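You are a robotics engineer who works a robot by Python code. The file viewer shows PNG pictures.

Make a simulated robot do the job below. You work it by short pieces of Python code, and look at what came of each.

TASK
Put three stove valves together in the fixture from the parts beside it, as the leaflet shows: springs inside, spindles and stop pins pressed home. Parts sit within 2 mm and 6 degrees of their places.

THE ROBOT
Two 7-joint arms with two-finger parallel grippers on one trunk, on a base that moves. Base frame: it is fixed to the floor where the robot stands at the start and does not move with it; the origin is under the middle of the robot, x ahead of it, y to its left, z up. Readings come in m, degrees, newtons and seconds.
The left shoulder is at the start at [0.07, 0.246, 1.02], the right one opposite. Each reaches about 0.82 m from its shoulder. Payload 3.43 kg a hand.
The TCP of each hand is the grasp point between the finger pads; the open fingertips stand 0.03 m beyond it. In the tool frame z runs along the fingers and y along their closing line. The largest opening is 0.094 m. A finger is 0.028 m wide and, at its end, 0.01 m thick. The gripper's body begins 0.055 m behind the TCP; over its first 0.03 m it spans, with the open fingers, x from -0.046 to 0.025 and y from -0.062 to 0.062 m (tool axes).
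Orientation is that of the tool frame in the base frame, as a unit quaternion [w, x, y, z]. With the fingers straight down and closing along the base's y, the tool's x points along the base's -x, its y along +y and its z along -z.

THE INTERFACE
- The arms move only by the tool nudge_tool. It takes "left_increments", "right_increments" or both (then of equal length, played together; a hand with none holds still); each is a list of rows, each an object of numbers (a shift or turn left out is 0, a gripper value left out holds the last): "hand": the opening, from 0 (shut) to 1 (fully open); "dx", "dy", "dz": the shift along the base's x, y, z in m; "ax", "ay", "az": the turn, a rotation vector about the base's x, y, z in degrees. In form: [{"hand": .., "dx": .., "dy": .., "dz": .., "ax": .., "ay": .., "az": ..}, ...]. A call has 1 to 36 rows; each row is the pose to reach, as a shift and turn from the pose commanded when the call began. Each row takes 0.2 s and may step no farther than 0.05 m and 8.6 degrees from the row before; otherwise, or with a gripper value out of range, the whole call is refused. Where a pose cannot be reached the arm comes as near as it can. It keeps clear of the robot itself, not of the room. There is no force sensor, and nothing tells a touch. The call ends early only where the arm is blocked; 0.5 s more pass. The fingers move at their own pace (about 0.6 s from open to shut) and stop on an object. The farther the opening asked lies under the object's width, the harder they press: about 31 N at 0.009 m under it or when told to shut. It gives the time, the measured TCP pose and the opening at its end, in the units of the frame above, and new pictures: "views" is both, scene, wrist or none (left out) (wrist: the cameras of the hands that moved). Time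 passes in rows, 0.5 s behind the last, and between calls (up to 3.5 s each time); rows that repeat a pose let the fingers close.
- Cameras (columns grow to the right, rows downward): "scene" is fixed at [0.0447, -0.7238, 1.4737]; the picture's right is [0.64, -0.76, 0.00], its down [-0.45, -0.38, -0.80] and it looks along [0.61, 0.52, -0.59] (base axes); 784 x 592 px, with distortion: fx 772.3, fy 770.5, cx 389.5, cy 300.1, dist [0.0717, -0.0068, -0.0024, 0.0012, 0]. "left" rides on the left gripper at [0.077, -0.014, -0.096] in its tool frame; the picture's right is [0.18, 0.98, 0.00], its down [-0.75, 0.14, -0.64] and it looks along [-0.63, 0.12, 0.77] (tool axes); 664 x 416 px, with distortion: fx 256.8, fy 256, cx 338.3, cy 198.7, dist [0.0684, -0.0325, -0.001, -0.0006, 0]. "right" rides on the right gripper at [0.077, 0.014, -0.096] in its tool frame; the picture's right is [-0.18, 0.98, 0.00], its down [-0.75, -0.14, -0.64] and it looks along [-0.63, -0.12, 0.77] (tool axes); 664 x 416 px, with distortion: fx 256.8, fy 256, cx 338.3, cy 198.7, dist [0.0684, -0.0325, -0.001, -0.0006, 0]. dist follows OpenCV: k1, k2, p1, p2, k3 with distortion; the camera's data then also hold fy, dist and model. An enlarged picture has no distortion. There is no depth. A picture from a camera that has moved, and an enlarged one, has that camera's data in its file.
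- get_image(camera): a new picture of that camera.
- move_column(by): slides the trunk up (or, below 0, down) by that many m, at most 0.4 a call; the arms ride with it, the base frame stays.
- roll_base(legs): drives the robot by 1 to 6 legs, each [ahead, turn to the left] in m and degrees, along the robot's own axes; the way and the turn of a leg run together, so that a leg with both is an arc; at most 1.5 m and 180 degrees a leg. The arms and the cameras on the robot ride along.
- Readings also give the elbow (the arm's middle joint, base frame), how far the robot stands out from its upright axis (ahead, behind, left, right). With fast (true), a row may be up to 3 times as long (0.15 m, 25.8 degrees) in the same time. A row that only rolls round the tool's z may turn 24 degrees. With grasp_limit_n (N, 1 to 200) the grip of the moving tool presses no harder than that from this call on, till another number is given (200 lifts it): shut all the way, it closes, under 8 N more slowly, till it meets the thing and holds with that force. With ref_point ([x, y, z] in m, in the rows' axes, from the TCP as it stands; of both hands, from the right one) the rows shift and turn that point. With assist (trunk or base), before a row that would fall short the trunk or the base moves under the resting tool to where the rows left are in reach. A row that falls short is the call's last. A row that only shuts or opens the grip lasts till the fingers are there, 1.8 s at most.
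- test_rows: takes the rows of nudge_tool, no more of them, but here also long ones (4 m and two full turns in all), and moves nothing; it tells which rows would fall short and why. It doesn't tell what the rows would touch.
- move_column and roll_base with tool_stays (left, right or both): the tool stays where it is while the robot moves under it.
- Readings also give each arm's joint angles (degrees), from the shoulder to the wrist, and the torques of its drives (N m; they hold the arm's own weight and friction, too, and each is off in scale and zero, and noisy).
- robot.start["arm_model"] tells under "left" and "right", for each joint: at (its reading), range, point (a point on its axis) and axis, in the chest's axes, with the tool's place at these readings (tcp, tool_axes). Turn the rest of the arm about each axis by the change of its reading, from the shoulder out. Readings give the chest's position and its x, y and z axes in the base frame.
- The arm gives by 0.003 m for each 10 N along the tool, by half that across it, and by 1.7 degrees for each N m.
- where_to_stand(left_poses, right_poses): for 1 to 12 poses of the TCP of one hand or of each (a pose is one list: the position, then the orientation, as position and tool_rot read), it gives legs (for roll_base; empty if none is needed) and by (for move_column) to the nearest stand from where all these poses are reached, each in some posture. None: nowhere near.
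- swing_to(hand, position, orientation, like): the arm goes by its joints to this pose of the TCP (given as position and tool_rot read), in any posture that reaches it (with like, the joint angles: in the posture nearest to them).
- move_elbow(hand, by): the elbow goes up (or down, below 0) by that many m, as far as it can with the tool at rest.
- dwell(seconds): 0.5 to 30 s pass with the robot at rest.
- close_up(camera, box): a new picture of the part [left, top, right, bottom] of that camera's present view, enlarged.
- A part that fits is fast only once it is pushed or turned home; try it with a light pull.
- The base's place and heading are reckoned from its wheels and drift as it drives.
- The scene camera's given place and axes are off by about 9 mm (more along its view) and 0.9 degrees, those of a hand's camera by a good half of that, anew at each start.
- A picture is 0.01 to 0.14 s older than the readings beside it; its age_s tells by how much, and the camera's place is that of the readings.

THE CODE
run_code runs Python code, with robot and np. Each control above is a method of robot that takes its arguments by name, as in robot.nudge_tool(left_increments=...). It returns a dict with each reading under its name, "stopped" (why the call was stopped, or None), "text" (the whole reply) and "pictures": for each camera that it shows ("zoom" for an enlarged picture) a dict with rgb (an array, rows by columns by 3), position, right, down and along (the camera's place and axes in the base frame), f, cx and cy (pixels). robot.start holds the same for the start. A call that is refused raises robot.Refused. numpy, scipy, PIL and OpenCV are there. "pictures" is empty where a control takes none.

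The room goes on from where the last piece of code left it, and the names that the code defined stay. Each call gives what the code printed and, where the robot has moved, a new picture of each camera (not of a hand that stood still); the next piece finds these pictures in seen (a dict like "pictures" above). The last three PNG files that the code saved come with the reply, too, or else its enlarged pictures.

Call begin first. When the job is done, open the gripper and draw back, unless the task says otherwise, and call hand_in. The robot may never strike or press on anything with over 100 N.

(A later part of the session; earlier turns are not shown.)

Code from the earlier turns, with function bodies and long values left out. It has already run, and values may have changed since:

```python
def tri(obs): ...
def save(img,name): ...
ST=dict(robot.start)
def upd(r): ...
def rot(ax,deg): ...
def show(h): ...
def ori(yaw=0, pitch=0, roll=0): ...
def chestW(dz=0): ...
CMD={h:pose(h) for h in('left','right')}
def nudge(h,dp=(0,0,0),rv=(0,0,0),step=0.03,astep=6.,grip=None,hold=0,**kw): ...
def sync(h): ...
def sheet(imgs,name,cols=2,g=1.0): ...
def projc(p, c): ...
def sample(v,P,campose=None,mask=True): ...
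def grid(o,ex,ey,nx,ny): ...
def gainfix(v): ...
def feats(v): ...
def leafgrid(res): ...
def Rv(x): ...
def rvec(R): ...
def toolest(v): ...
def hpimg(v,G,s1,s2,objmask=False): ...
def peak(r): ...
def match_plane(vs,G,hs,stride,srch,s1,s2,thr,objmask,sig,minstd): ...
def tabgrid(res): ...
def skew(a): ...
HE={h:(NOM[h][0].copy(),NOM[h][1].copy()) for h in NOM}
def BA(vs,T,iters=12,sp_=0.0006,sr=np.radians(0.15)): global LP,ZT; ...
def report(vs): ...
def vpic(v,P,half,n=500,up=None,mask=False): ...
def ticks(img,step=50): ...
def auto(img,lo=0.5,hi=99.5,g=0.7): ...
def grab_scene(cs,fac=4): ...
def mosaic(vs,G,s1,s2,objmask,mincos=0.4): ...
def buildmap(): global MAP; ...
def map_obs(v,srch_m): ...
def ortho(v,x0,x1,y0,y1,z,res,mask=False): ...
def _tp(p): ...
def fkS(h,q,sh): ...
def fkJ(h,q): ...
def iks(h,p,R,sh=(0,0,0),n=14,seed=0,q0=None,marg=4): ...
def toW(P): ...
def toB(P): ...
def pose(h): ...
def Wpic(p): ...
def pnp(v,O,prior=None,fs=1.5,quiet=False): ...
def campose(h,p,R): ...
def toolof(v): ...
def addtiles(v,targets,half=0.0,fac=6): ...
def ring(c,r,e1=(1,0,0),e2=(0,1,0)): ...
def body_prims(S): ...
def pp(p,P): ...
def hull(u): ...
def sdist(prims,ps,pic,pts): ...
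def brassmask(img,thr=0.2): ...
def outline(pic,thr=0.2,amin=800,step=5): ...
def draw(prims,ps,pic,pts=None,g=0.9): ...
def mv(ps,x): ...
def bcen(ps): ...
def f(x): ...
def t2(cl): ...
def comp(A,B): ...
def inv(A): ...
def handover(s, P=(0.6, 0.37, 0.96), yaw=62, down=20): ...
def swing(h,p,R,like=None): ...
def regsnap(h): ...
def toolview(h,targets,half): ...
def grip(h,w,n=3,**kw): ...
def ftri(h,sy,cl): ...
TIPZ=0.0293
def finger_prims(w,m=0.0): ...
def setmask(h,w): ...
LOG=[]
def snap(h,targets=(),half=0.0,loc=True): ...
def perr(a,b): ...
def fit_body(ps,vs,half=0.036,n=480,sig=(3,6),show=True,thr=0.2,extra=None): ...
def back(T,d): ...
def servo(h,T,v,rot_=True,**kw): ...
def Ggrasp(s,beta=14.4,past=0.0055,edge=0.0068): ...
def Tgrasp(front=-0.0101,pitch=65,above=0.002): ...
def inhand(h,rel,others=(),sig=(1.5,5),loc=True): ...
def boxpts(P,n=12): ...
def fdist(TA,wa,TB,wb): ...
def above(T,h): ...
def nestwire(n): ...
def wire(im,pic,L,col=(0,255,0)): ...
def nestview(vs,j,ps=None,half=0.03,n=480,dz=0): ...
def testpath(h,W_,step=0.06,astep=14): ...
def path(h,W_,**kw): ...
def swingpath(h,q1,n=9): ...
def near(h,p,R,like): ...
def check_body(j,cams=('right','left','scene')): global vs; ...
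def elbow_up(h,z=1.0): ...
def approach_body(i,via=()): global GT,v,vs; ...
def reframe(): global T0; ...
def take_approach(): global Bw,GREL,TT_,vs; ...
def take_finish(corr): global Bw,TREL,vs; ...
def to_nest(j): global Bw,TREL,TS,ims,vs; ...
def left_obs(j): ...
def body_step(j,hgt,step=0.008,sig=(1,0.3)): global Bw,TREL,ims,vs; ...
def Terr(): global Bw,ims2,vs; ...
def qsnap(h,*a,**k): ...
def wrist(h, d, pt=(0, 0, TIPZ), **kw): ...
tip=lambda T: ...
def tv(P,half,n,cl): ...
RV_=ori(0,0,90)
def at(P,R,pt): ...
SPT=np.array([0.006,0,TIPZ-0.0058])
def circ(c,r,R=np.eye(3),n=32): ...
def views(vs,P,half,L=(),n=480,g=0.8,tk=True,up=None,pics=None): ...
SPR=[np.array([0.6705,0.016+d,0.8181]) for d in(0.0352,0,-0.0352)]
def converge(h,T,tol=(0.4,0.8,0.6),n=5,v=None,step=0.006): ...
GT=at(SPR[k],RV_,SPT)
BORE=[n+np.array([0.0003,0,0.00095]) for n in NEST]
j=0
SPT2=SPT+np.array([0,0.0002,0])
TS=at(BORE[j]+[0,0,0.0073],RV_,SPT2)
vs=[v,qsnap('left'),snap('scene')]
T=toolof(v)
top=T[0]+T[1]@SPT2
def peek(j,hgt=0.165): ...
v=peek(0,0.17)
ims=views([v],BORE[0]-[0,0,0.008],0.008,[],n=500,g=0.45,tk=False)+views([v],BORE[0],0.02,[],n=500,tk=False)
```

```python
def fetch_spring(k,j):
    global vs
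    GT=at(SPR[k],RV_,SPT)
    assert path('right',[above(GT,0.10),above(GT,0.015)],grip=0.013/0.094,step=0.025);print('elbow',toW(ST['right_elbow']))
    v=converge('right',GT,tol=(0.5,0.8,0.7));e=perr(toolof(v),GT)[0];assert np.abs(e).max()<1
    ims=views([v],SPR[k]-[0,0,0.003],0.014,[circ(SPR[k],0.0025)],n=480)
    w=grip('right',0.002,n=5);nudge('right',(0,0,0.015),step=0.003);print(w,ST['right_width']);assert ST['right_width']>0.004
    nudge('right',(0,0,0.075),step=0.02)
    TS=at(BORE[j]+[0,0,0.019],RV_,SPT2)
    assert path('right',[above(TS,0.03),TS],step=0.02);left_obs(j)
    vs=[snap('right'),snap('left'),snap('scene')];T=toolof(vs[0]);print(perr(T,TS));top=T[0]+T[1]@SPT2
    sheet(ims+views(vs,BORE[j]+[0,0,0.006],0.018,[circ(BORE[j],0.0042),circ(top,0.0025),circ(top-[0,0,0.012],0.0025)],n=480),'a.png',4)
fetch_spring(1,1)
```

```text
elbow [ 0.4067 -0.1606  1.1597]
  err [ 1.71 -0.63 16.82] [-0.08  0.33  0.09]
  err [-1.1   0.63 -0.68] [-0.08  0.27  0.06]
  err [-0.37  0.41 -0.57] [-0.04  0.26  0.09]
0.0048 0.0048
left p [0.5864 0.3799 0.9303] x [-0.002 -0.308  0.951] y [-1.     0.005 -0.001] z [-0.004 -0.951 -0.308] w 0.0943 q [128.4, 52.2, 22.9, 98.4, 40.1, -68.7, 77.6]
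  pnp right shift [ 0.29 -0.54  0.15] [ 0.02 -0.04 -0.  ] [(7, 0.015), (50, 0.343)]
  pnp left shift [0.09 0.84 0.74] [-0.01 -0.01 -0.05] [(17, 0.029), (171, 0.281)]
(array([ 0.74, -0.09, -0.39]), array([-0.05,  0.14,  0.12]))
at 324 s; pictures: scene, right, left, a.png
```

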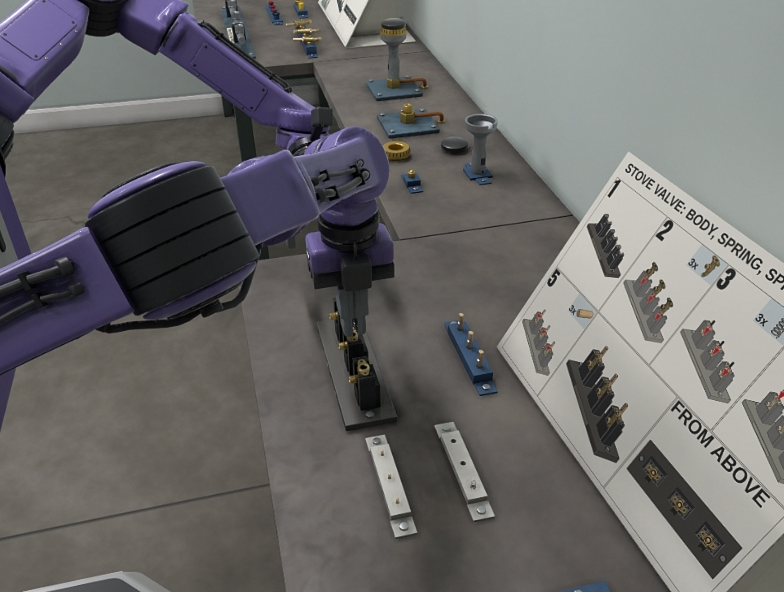

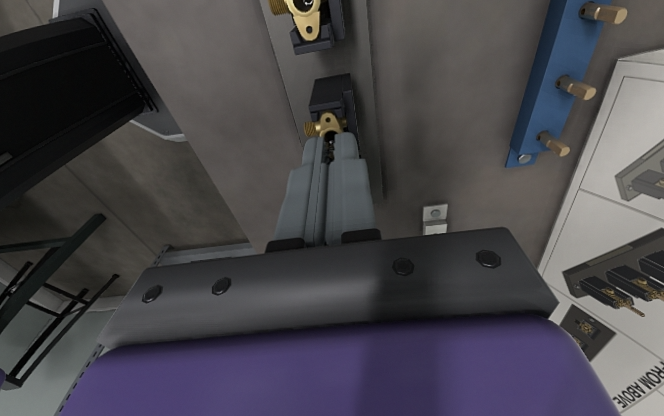

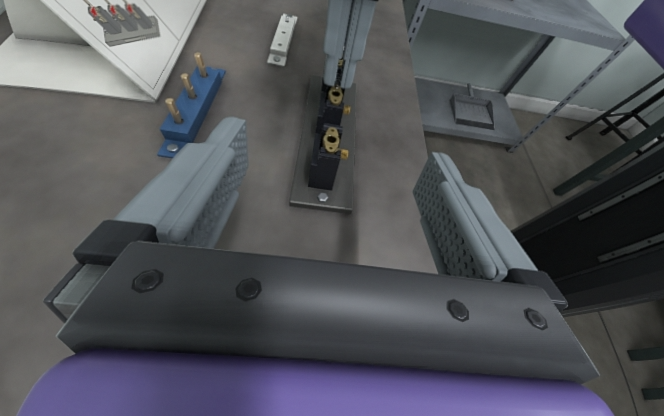

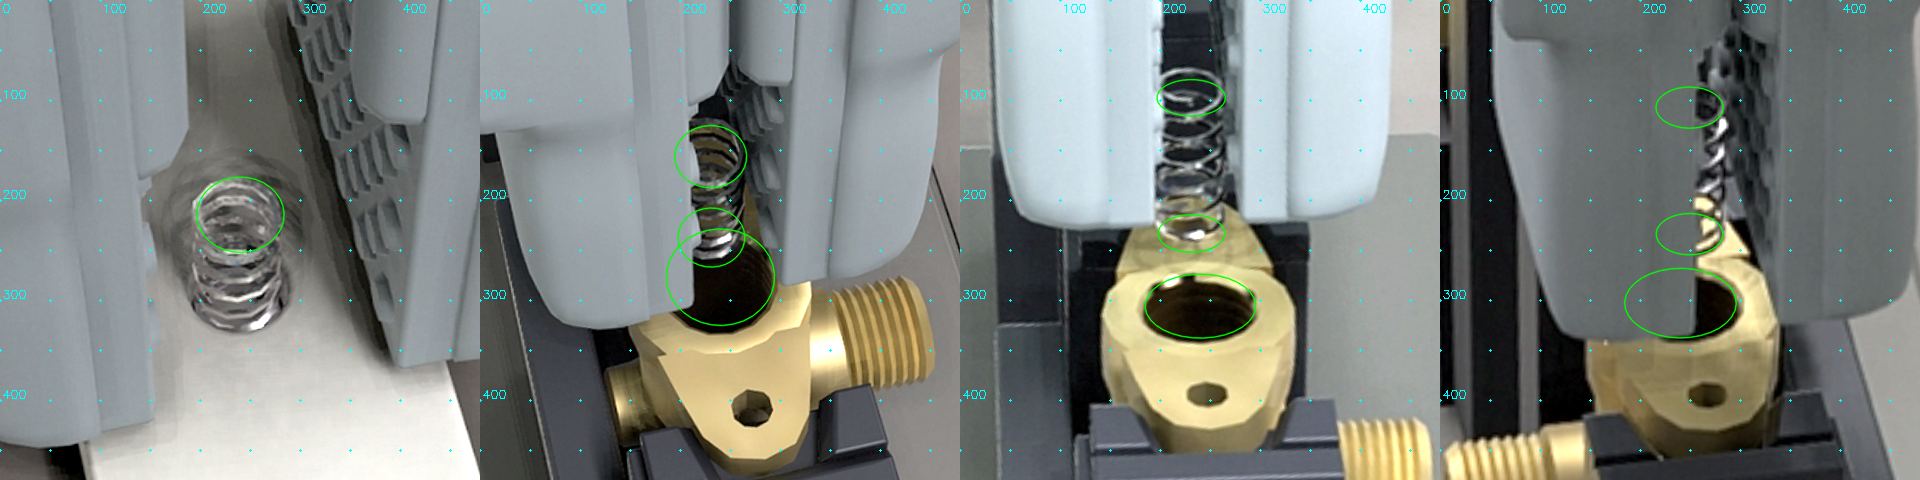

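```python
def drop_spring(j,name):
    TS=at(BORE[j]+[0,0.0001,0.0073],RV_,SPT2)
    v=converge('right',above(TS,0.002),v=vs[0],tol=(0.5,0.5,1.2),n=1)
    v=converge('right',TS,v=v,tol=(0.3,0.35,0.8),n=8);assert np.abs(perr(toolof(v),TS)[0][:2]).max()<0.6
    ims=views([qsnap('left')],BORE[j]+[0,0,0.002],0.014,[circ(BORE[j],0.0042)],n=480)
    print(grip('right',0.013,n=4));nudge('right',(0,0,0.02),step=0.01)
    v=peek(j,0.17);sheet(ims+views([v],BORE[j]-[0,0,0.008],0.008,[],n=480,g=0.45,tk=False)+views([v],BORE[j],0.02,[],n=480,tk=False),name,3)
drop_spring(1,'b.png')
fetch_spring(2,2)
```

```text
err [ 0.74 -0.19  9.31] [-0.05  0.14  0.12]
  err [-0.11  0.5  -0.04] [-0.07  0.09  0.12]
  err [-0.11  0.5   1.96] [-0.07  0.09  0.12]
  err [-0.4  -0.36 -0.3 ] [-0.06  0.08  0.11]
  err [-0.08 -0.06 -0.21] [-0.07  0.14  0.1 ]
0.0128
[-0.     -0.0001  0.1701]
elbow [ 0.3967 -0.1844  1.1582]
  err [-0.39 -0.38 15.16] [-0.2   0.13  0.12]
  err [ 0.57 -0.53 -0.17] [-0.12  0.11  0.07]
  err [ 0.5   0.99 -0.07] [-0.15  0.12  0.06]
  err [ 0.64  0.35 -0.46] [-0.11  0.14  0.08]
  err [-0.25 -0.44  0.35] [-0.1   0.12  0.09]
0.0048 0.0048
left p [0.585  0.3165 0.9305] x [-0.002 -0.307  0.952] y [-1.     0.005 -0.   ] z [-0.005 -0.952 -0.307] w 0.0943 q [125.0, 46.7, 28.2, 102.0, 42.5, -58.9, 72.7]
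  pnp right shift [-0.31 -0.88  0.27] [0.03 0.01 0.01] [(13, 0.015), (81, 0.284)]
  pnp left shift [ 0.27  1.31 -0.16] [ 0.05 -0.05 -0.04] [(26, 0.014), (144, 0.295)]
(array([ 0.48, -0.29, -1.1 ]), array([-0.1 ,  0.05,  0.12]))
at 345 s; pictures: scene, right, left, b.png, a.png
```

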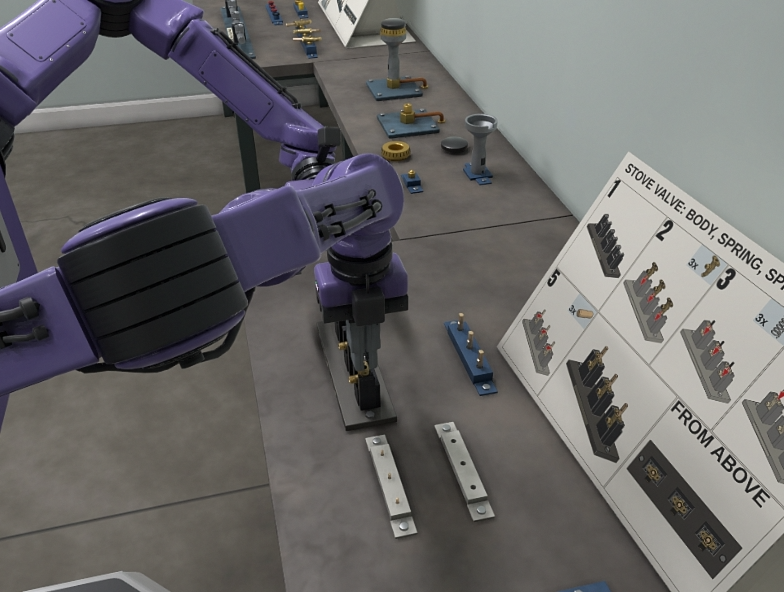

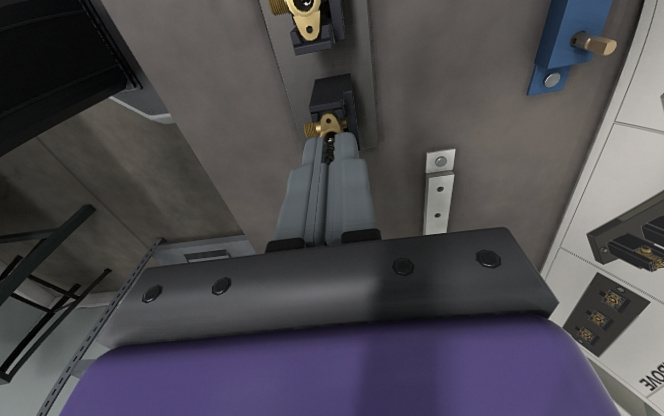

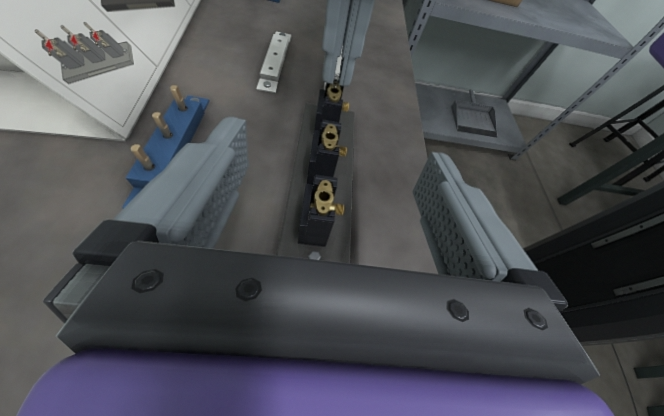

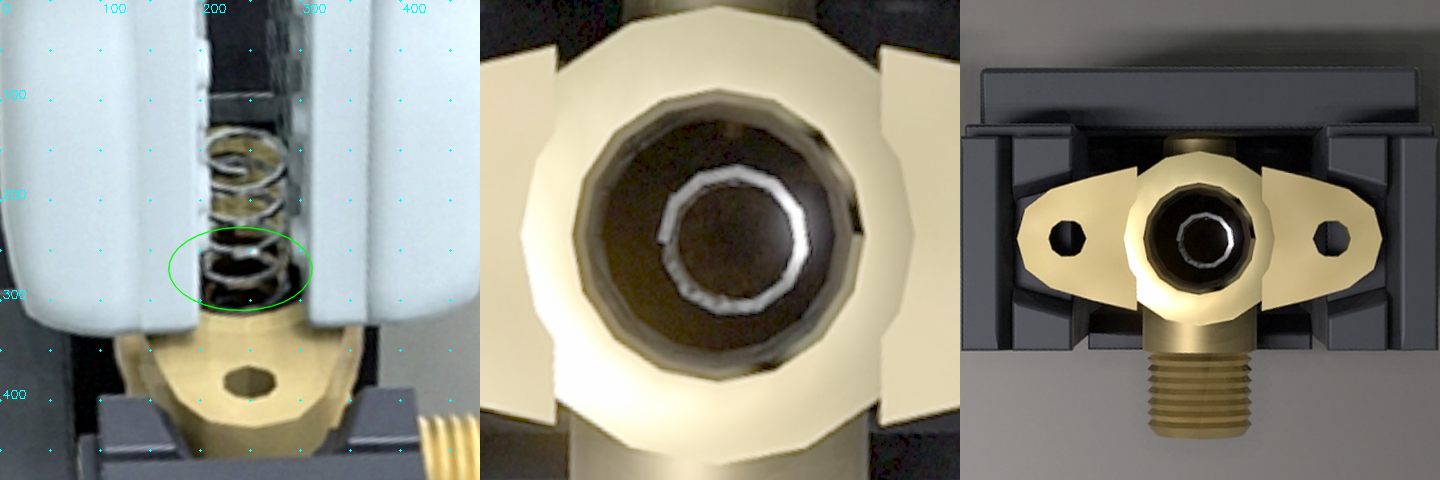

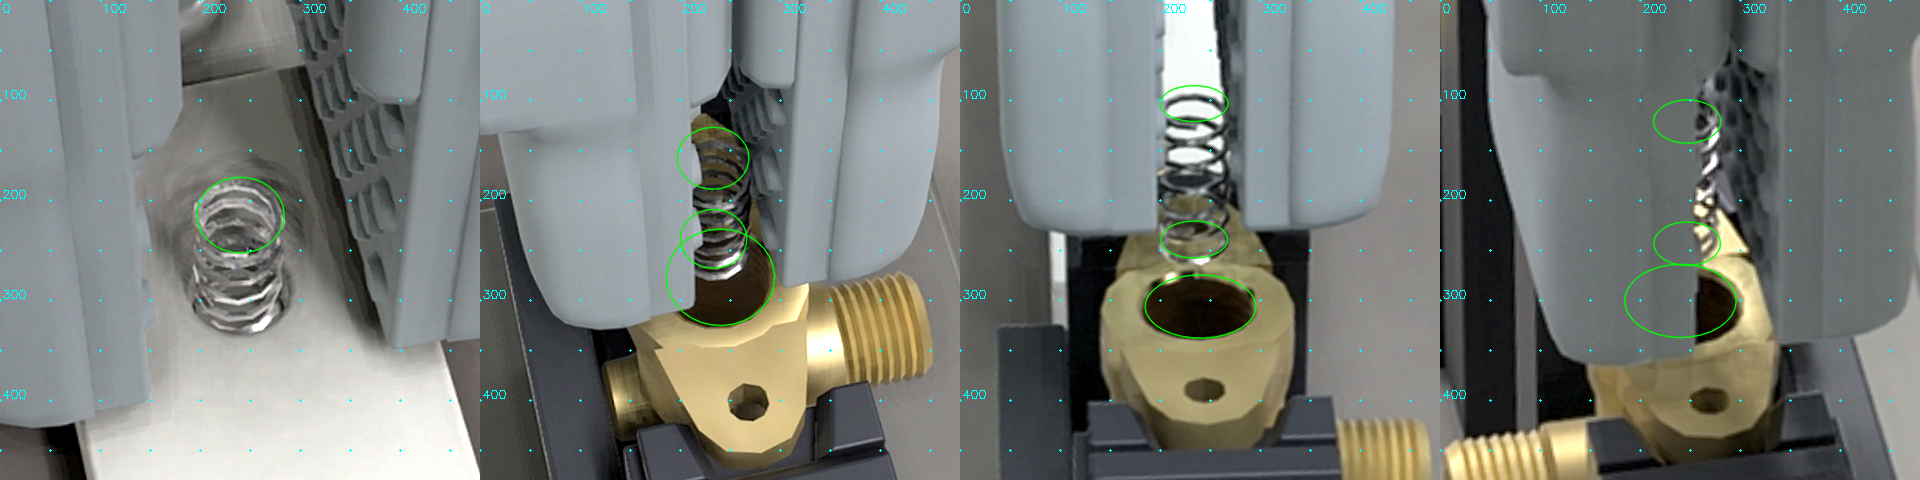

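```python
SPT2=SPT+np.array([0.0005,0.0002,0])
drop_spring(2,'b.png')
left_obs(0)
assert path('right',[([0.66,0.20,0.93],ori(0,35,180))],step=0.02);show('right')
va=snap('right');vb=snap('left');vc=snap('scene')
PICS=[];ims=[]
for y in(0.243,0.203,0.163): ims+=views([va,vb,vc],np.array([0.743,y,0.828]),0.02,[],n=500,pics=PICS)
sheet(ims,'a.png',3)
```

```text
err [0.48 0.11 8.6 ] [-0.1   0.05  0.12]
  err [-0.79 -0.38  0.7 ] [-0.15  0.12  0.13]
  err [-0.79 -0.38  2.7 ] [-0.15  0.12  0.13]
  err [0.47 0.1  0.73] [-0.1   0.06  0.12]
  err [0.72 0.11 0.04] [-0.1   0.06  0.12]
  err [-0.33 -0.26 -0.39] [-0.1   0.05  0.15]
  err [-0.22  0.03 -0.46] [-0.1   0.04  0.14]
0.0122
[ 0.0006 -0.0007  0.1702]
left p [0.5841 0.446  0.9287] x [-0.002 -0.306  0.952] y [-1.     0.    -0.002] z [ 0.    -0.952 -0.306] w 0.0943 q [130.6, 57.3, 18.6, 92.7, 38.9, -79.6, 82.2]
right p [0.6599 0.1993 0.9302] x [ 0.822 -0.001  0.569] y [ 0.001 -1.    -0.002] z [ 0.569  0.002 -0.822] w 0.0122 q [118.7, 9.9, 59.3, 92.9, 62.4, 68.4, 67.7]
  pnp right shift [-0.43  0.58 -0.16] [ 0.04 -0.09  0.02] [(2, 0.077), (199, 0.321)]
  pnp left shift [0.38 0.65 0.59] [-0.  -0.  -0.1] [(2, 0.035), (188, 0.269)]
at 356 s; pictures: scene, right, left, b.png, a.png
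```

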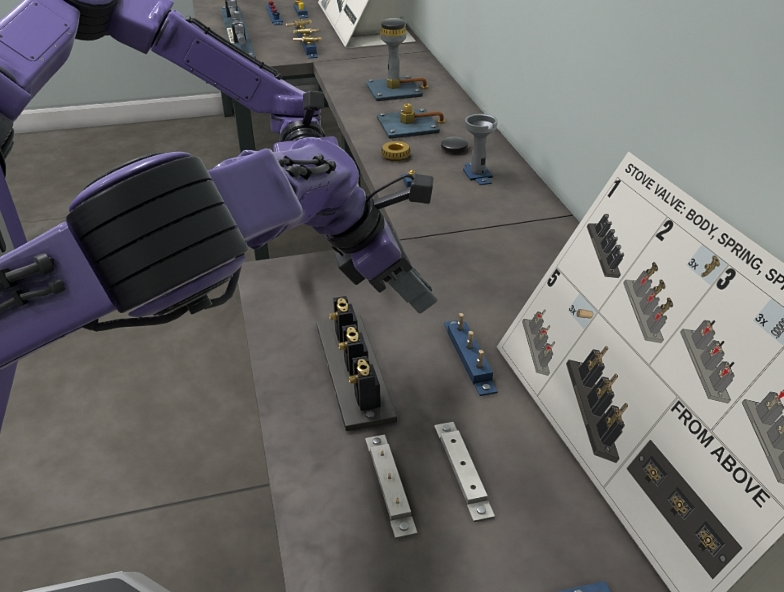

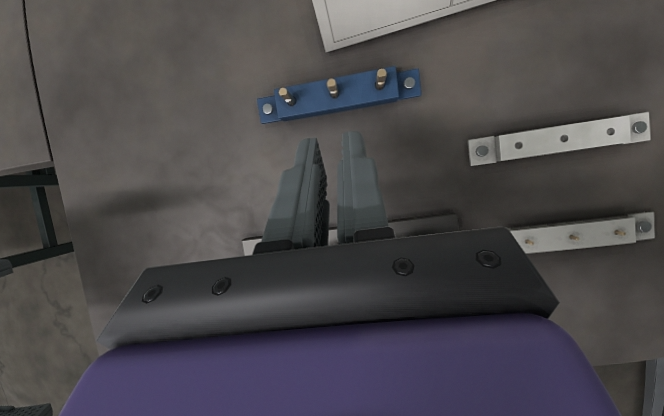

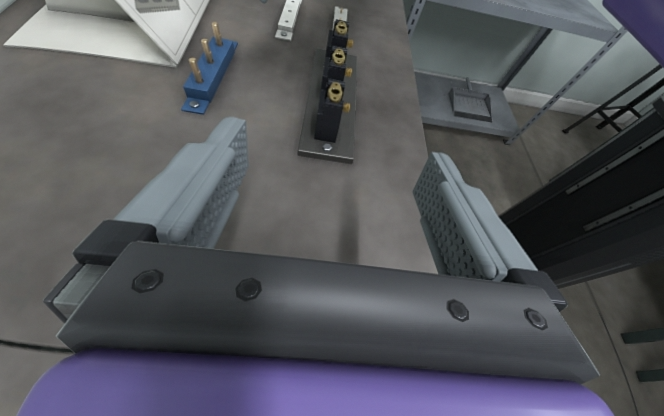

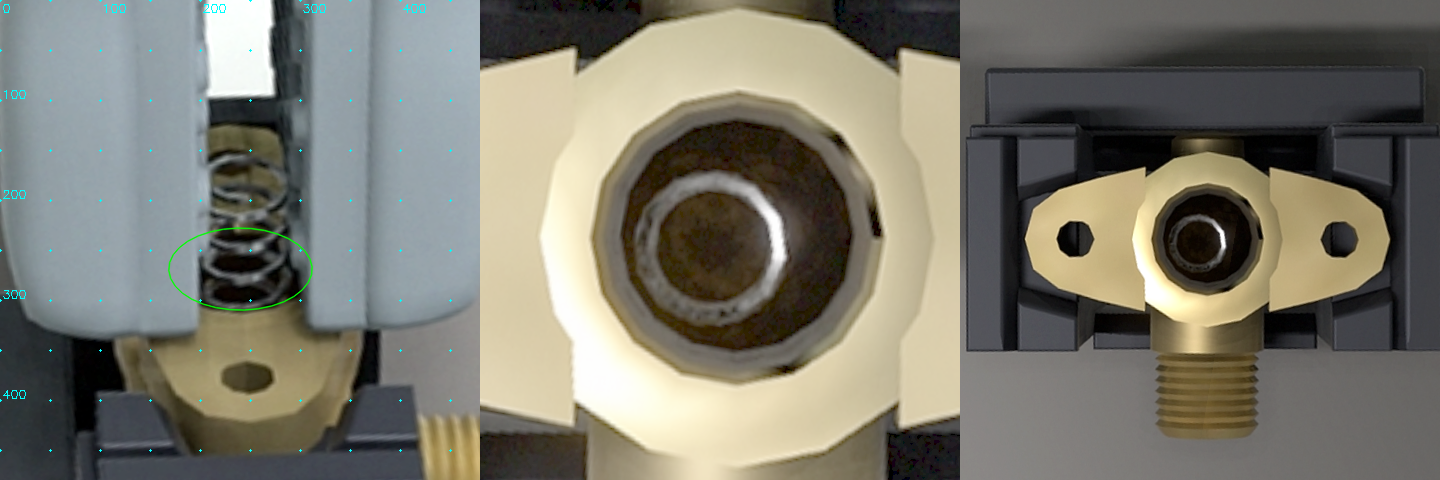

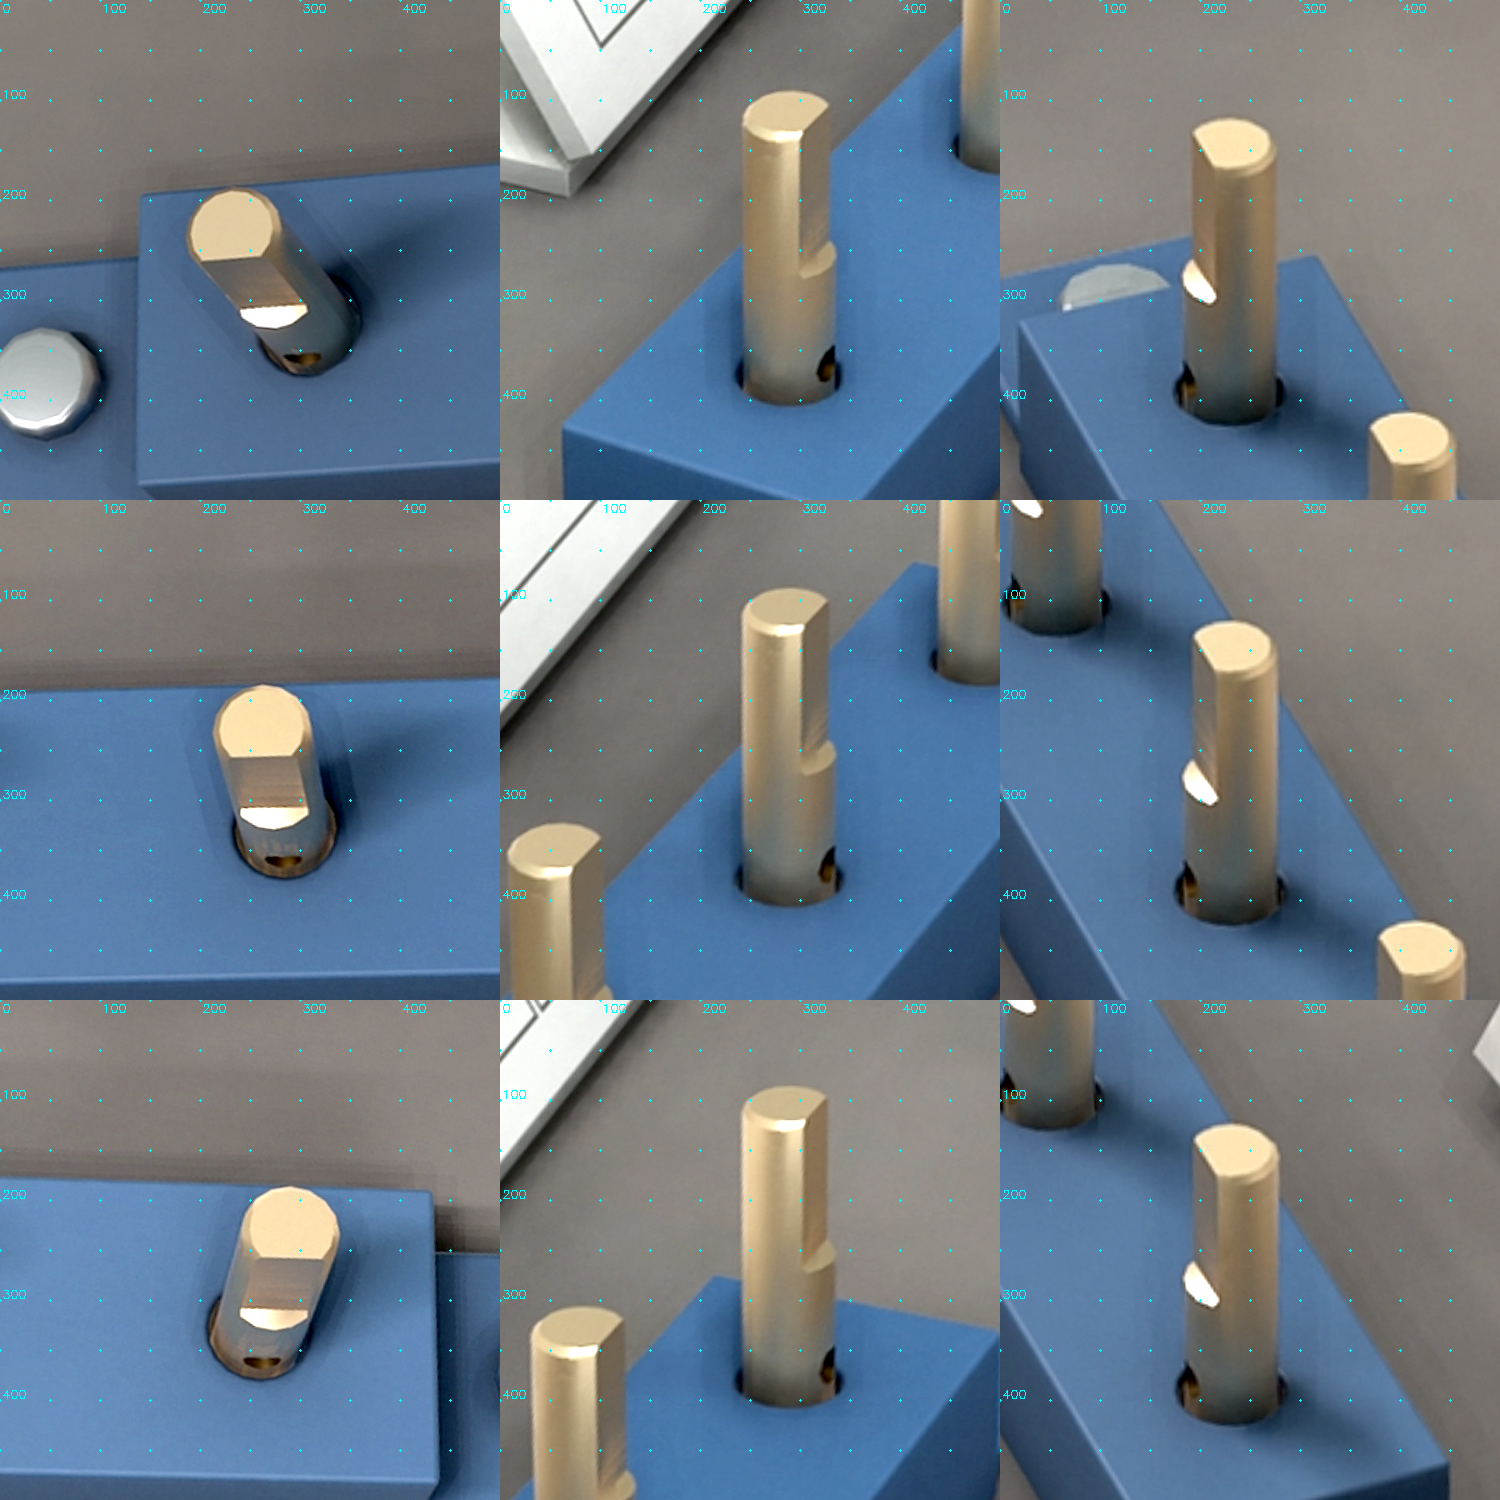

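```python
def t3(r,cl): return tri(list(zip(PICS[3*r:3*r+3],cl)))
print('top',t3(1,[(262,231),(289,110),(231,146)]),t3(0,[(234,235),(289,113),(231,143)]),t3(2,[(291,233),(288,107),(232,150)]))
print('hole',t3(1,[(283,360),(328,364),(189,382)]));print('socket',t3(1,[(285,330),(290,382),(230,392)]))
print('flat top',t3(1,[(263,256),(315,114),(203,147)]));print('flat low',t3(1,[(274,308),(316,250),(205,275)]))
for sh in[(0.05,0,0),(0.08,0,0),(0.08,0,-0.04)]:
    print(sh)
    for h,p,R in[('right',[0.7405,0.236,0.86],RV_),('right',[0.7405,0.236,0.94],RV_),('right',[0.585,0.14,0.90],RV_),('right',[0.585,0.27,0.90],RV_),('left',[0.585,0.316,0.93],ori(-90,72,180))]:
        s=[x for x in iks(h,p,R,sh,n=14) if (x[1][5]>0)==(h=='right')];print('  ',h,p,*((round(s[0][0]),s[0][1].round(0),s[0][2].round(2)) if s else ()))
```

```text
top (array([0.7405, 0.2011, 0.8405]), [0.00025, 7e-05, 0.00027]) (array([0.7404, 0.2411, 0.8405]), [0.00041, 0.00011, 0.00031]) (array([0.7405, 0.1611, 0.8404]), [0.00028, 8e-05, 0.00026])
hole (array([0.7369, 0.201 , 0.8177]), [0.00011, 7e-05, 8e-05])
socket (array([0.7403, 0.2011, 0.8153]), [0.00015, 9e-05, 0.00024])
flat top (array([0.7382, 0.2012, 0.8408]), [0.00026, 0.00021, 0.00032])
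flat low (array([0.7382, 0.201 , 0.8282]), [0.00016, 8e-05, 0.00023])
(0.05, 0, 0)
   right [0.7405, 0.236, 0.86] 13 [ 85. -10.  95.  36.  47. 109. -81.] [0.48 0.02 1.06]
   right [0.7405, 0.236, 0.94] 13 [ 94. -10.  95.  34.  49. 117. -85.] [0.48 0.03 1.1 ]
   right [0.585, 0.14, 0.9] 39 [ 79.  29. 103. 105.  39. 124. -60.] [ 0.46 -0.17  1.04]
   right [0.585, 0.27, 0.9] 28 [ 95.   5.  86.  85.  62. 105. -45.] [ 0.49 -0.05  1.1 ]
   left [0.585, 0.316, 0.93] 30 [135.  48.  19. 114.  46. -55.  65.] [0.37 0.65 1.2 ]
(0.08, 0, 0)
   right [0.7405, 0.236, 0.86] 21 [ 82.  -2.  98.  53.  43. 112. -73.] [ 0.52 -0.01  1.05]
   right [0.7405, 0.236, 0.94] 21 [100.  -2.  82.  52.  67. 109. -72.] [ 0.51 -0.01  1.13]
   right [0.585, 0.14, 0.9] 33 [126.  22.  55. 111.  97.  74. -39.] [ 0.46 -0.14  1.23]
   right [0.585, 0.27, 0.9] 30 [ 94.   7.  88.  92.  60. 107. -40.] [ 0.52 -0.06  1.1 ]
   left [0.585, 0.316, 0.93] 24 [140.  50.  14. 120.  46. -52.  61.] [0.39 0.66 1.21]
(0.08, 0, -0.04)
   right [0.7405, 0.236, 0.86] 21 [ 87.  -2.  98.  53.  44. 116. -75.] [ 0.52 -0.02  1.03]
   right [0.7405, 0.236, 0.94] 19 [104.  -4.  83.  49.  68. 114. -76.] [ 0.51 -0.01  1.11]
   right [0.585, 0.14, 0.9] 33 [128.  25.  60. 111.  96.  82. -43.] [ 0.45 -0.15  1.2 ]
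   right [0.585, 0.27, 0.9] 30 [ 99.   7.  89.  91.  63. 110. -42.] [ 0.52 -0.06  1.08]
   left [0.585, 0.316, 0.93] 22 [134.  68.  33. 122.  14. -48.  91.] [0.35 0.7  1.11]
at 356 s; pictures: none, as the robot has not moved
```

```python
assert path('right',[([0.60,0.18,0.97],RV_)],step=0.02)
r=upd(robot.roll_base(legs=[[0.08,0]]));sync('left');sync('right');print(chestW()[0])
left_obs(0);show('right')
LOG.clear()
for h in('right','left'):
    setmask(h,ST[h+'_width']);v=regsnap(h);LOG.append((h,toolof(v),v['tool'],v['cmd']))
save(v['full']['rgb'][:8,:8],'a.png')
```

```text
[0.1661 0.1959 1.08  ]
left p [0.584  0.4455 0.93  ] x [-0.003 -0.308  0.952] y [-1.    -0.    -0.003] z [ 0.001 -0.952 -0.308] w 0.0943 q [158.2, 68.8, -4.8, 111.6, 26.3, -72.4, 82.2]
right p [0.6806 0.1793 0.9702] x [0.001 1.    0.003] y [ 1.    -0.001  0.004] z [ 0.004  0.003 -1.   ] w 0.0122 q [120.4, 12.0, 64.0, 82.0, 95.2, 92.6, -59.2]
  pnp right shift [ 0.67 -0.37  0.23] [0.1  0.07 0.07] [(45, 0.024), (60, 0.355)]
  pnp right shift [ 0.04  0.1  -0.17] [-0.03 -0.01 -0.01] [(51, 0.013), (63, 0.372)]
right [ 0.6747 -0.1697 -0.0125] [0.07   0.0624 0.0569]
  pnp left shift [-0.03  0.18  1.25] [-0.03 -0.12  0.1 ] [(4, 0.027), (180, 0.228)]
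  pnp left shift [ 0.12 -0.02  0.05] [ 0.    0.01 -0.01] [(3, 0.027), (196, 0.259)]
left [0.379  0.0844 1.3145] [-0.0313 -0.1095  0.0902]
at 362 s; pictures: scene, right, a.png
```

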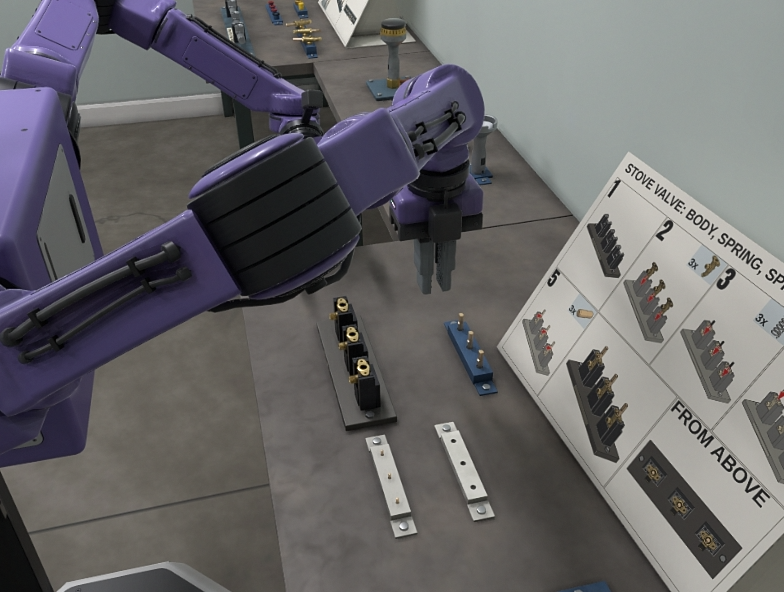

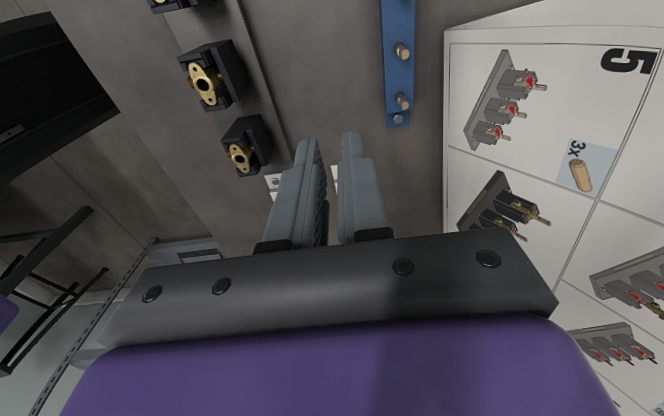

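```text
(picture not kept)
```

```python
SPI=[np.array([0.74045,y,0.8406]) for y in(0.2411,0.2011,0.1611)]
SIT=np.array([0.003,-0.00072,TIPZ-0.0112])  # top of the spindle's axis in the tool frame
def spindle_wire(top,R=np.eye(3),L=0.037):
    return [circ(top,0.0037,R),circ(top-R[:,2]*0.0125,0.0037,R),circ(top-R[:,2]*L,0.0037,R),circ(top-R[:,2]*0.0229-R[:,0]*0.0036,0.0015,R[:,[1,2,0]])]
def over_spindle(k):
    global v,GT
    GT=at(SPI[k],RV_,SIT)
    assert path('right',[above(GT,0.06),above(GT,0.018)],grip=0.014/0.094,step=0.025);print('elbow',toW(ST['right_elbow']))
    v=converge('right',GT,tol=(0.35,0.8,0.6),n=7)
    return views([v,qsnap('left'),snap('scene')],SPI[k]-[0,0,0.011],0.02,spindle_wire(SPI[k]),n=480)
k=2;sheet(over_spindle(k),'a.png',3)
```

```text
elbow [ 0.5097 -0.074   1.1552]
  err [ 0.26  0.48 20.71] [ 0.16 -0.01  0.14]
  err [-0.7   0.24 -0.85] [ 0.16 -0.14  0.09]
  err [-0.66 -0.29 -0.97] [ 0.2  -0.15  0.1 ]
   right off command by [-4.7488 -0.7075  1.5036] [ 0.2052 -0.102   0.1064]
  err [-0.99 -0.43  0.37] [ 0.15 -0.21  0.14]
  err [-0.48 -0.83 -1.54] [ 0.14 -0.17  0.07]
  err [1.57 0.43 0.35] [ 0.24 -0.21  0.07]
  err [0.12 0.13 0.06] [ 0.22 -0.16  0.14]
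at 368 s; pictures: scene, right, a.png
```

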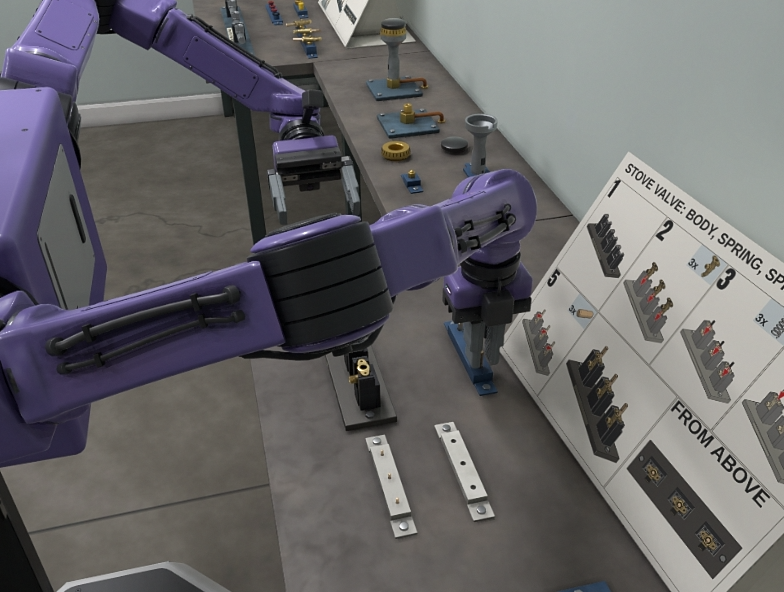

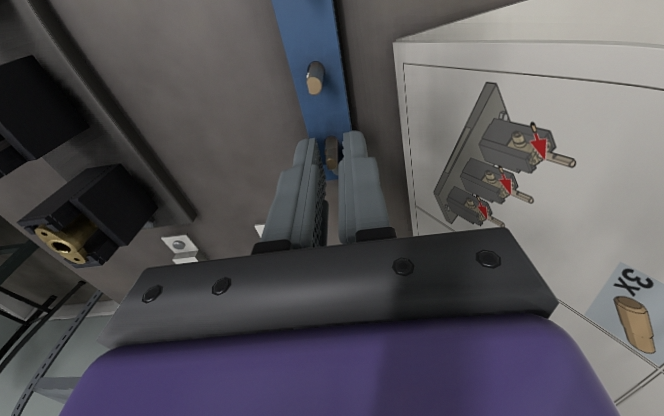

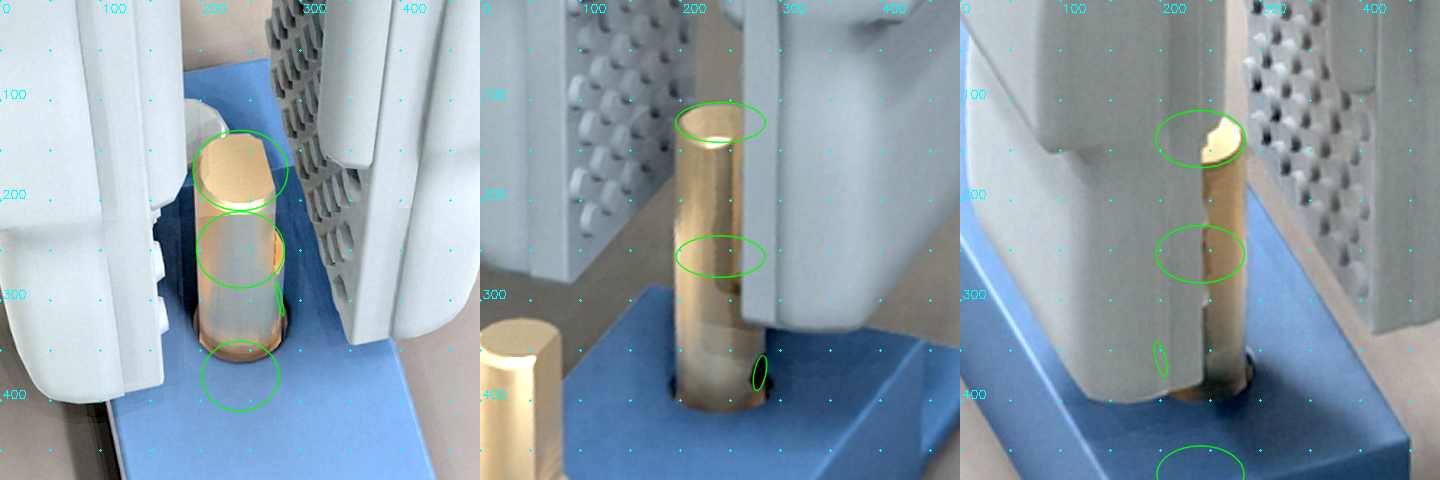

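```python
print(grip('right',0,n=6,grasp_limit_n=200))
nudge('right',(0,0,0.022),step=0.003);nudge('right',(0,0,0.075),step=0.02);print(ST['right_width'])
j=2;TS=at(BORE[j]+[0,0,0.047],RV_,SIT)
assert path('right',[above(TS,0.025),TS],step=0.02);left_obs(j);show('right')
vs=[snap('right'),snap('left'),snap('scene')];T=toolof(vs[0]);print(perr(T,TS));top=T[0]+T[1]@SIT
PICS=[];sheet(views(vs,BORE[j]+[0,0,0.022],0.03,[circ(BORE[j],0.004)]+spindle_wire(top),n=660,pics=PICS),'a.png',3)
```

```text
0.0045
0.0045
   right off command by [-4.499   0.678   0.4996] [ 0.3078 -0.153   0.1064]
left p [0.5821 0.3156 0.9309] x [-0.004 -0.307  0.952] y [-1.     0.004 -0.003] z [-0.003 -0.952 -0.307] w 0.0943 q [136.3, 58.6, 20.3, 121.1, 31.6, -48.4, 70.5]
right p [0.5832 0.1447 0.9287] x [-0.002  1.     0.004] y [1.    0.002 0.002] z [ 0.002  0.004 -1.   ] w 0.0045 q [122.9, 25.2, 63.5, 110.9, 90.9, 83.5, -40.8]
  pnp right shift [ 1.5  -1.86 -0.47] [ 0.04 -0.03  0.03] [(21, 0.019), (81, 0.293)]
  pnp left shift [ 1.98 -0.38  0.13] [ 0.12  0.08 -0.05] [(25, 0.023), (188, 0.279)]
(array([-1.77, -0.19,  0.6 ]), array([ 0.24, -0.15,  0.13]))
at 378 s; pictures: scene, right, left, a.png
```

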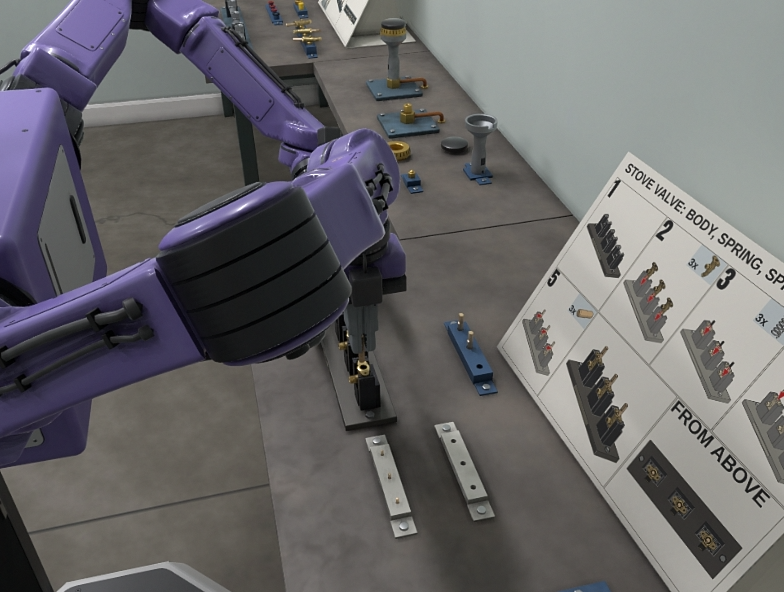

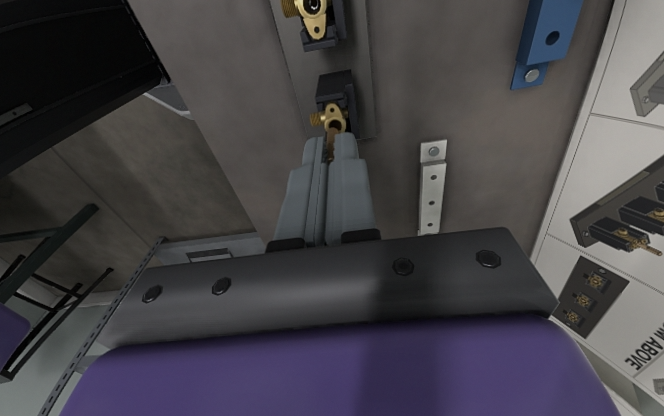

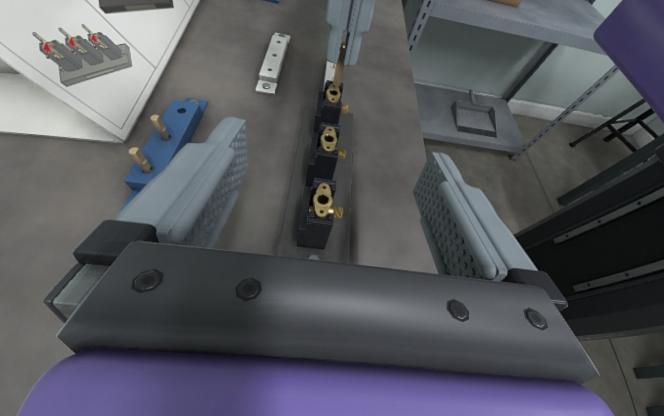

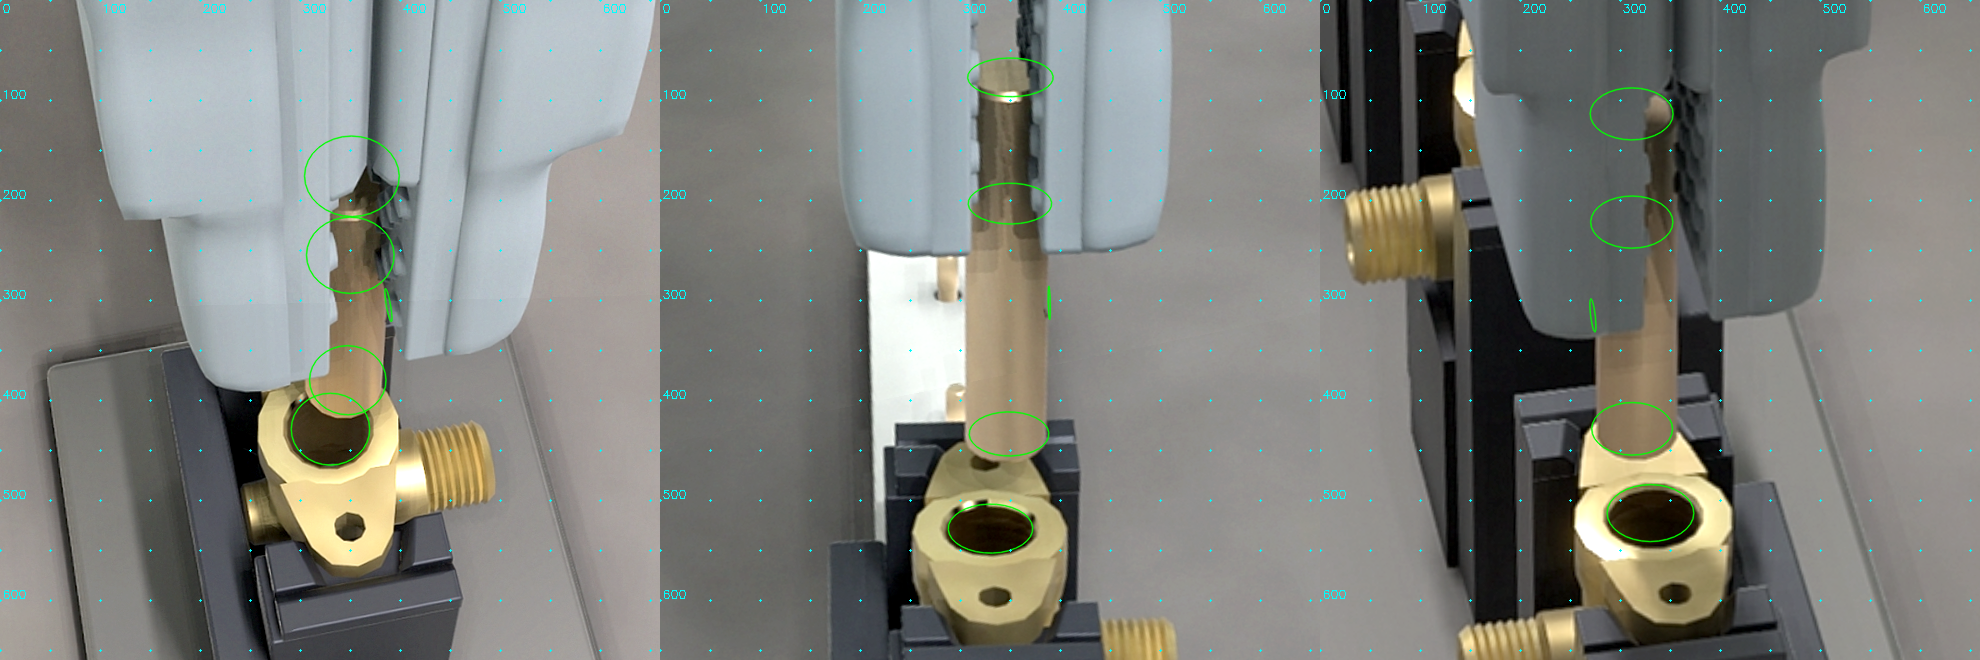

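```python
LOG[:]=LOG[-2:];reframe();sync('left')
SIT2=SIT+np.array([0,0.00039,0]);SL=0.0376
def sp_pose(j,hgt): return at(BORE[j]+[0,0,hgt],RV_,SIT2)
v=converge('right',sp_pose(j,SL+0.002),v=vs[0],tol=(0.3,0.3,0.8),n=7)
def sp_look(j,v=None,half=0.022,dz=0.012):
    global vs
    vs=[v or qsnap('right'),qsnap('left'),snap('scene')];T=toolof(vs[0]);top=T[0]+T[1]@SIT2
    print('top over flange',((top-BORE[j])*1000).round(2),'cmd-actual',((CMD['right'][0]-T[0])*1000).round(2),'w',ST['right_width'],'tq',ST['right_joint torques'])
    return views(vs,BORE[j]+[0,0,dz],half,[circ(BORE[j],0.004)]+spindle_wire(top,L=SL),n=480)
ims=sp_look(j,v)
nudge('right',(0,0,-0.008),step=0.001)
ims+=sp_look(j);sheet(ims,'a.png',3)
```

```text
offset [ 1.6875 -0.9844 -0.2542] [0.1049 0.8114 0.2725] 2
  err [-1.38 -0.19  8.  ] [ 0.24 -0.15  0.13]
  err [-0.04 -0.68  0.58] [ 0.24 -0.15  0.19]
  err [ 0.49  0.26 -0.43] [ 0.21 -0.13  0.13]
  err [ 0.54  0.61 -0.52] [ 0.22 -0.14  0.14]
   right off command by [-3.4469  0.6274  2.0036] [ 0.2052 -0.102   0.1064]
  err [-0.74 -0.21  1.43] [ 0.24 -0.16  0.13]
  err [-0.34 -0.07  0.42] [ 0.23 -0.15  0.15]
  err [ 0.54 -0.07 -0.15] [ 0.23 -0.17  0.14]
  err [ 1.05 -0.2  -0.51] [ 0.22 -0.17  0.13]
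top over flange [ 1.1  -0.13 39.1 ] cmd-actual [ 2.05 -0.47 -1.41] w 0.0045 tq [13.14, 0.3, 7.31, -2.83, 0.0, -0.11, -0.05]
   right off command by [-3.019   0.3713  7.3636] [ 0.2574 -0.5119  0.1064]
top over flange [ 0.48  0.45 37.37] cmd-actual [ 2.74 -1.02 -7.67] w 0.0045 tq [8.24, -2.0, 3.88, -1.29, -0.02, -0.41, 0.0]
at 383 s; pictures: scene, right, a.png
```

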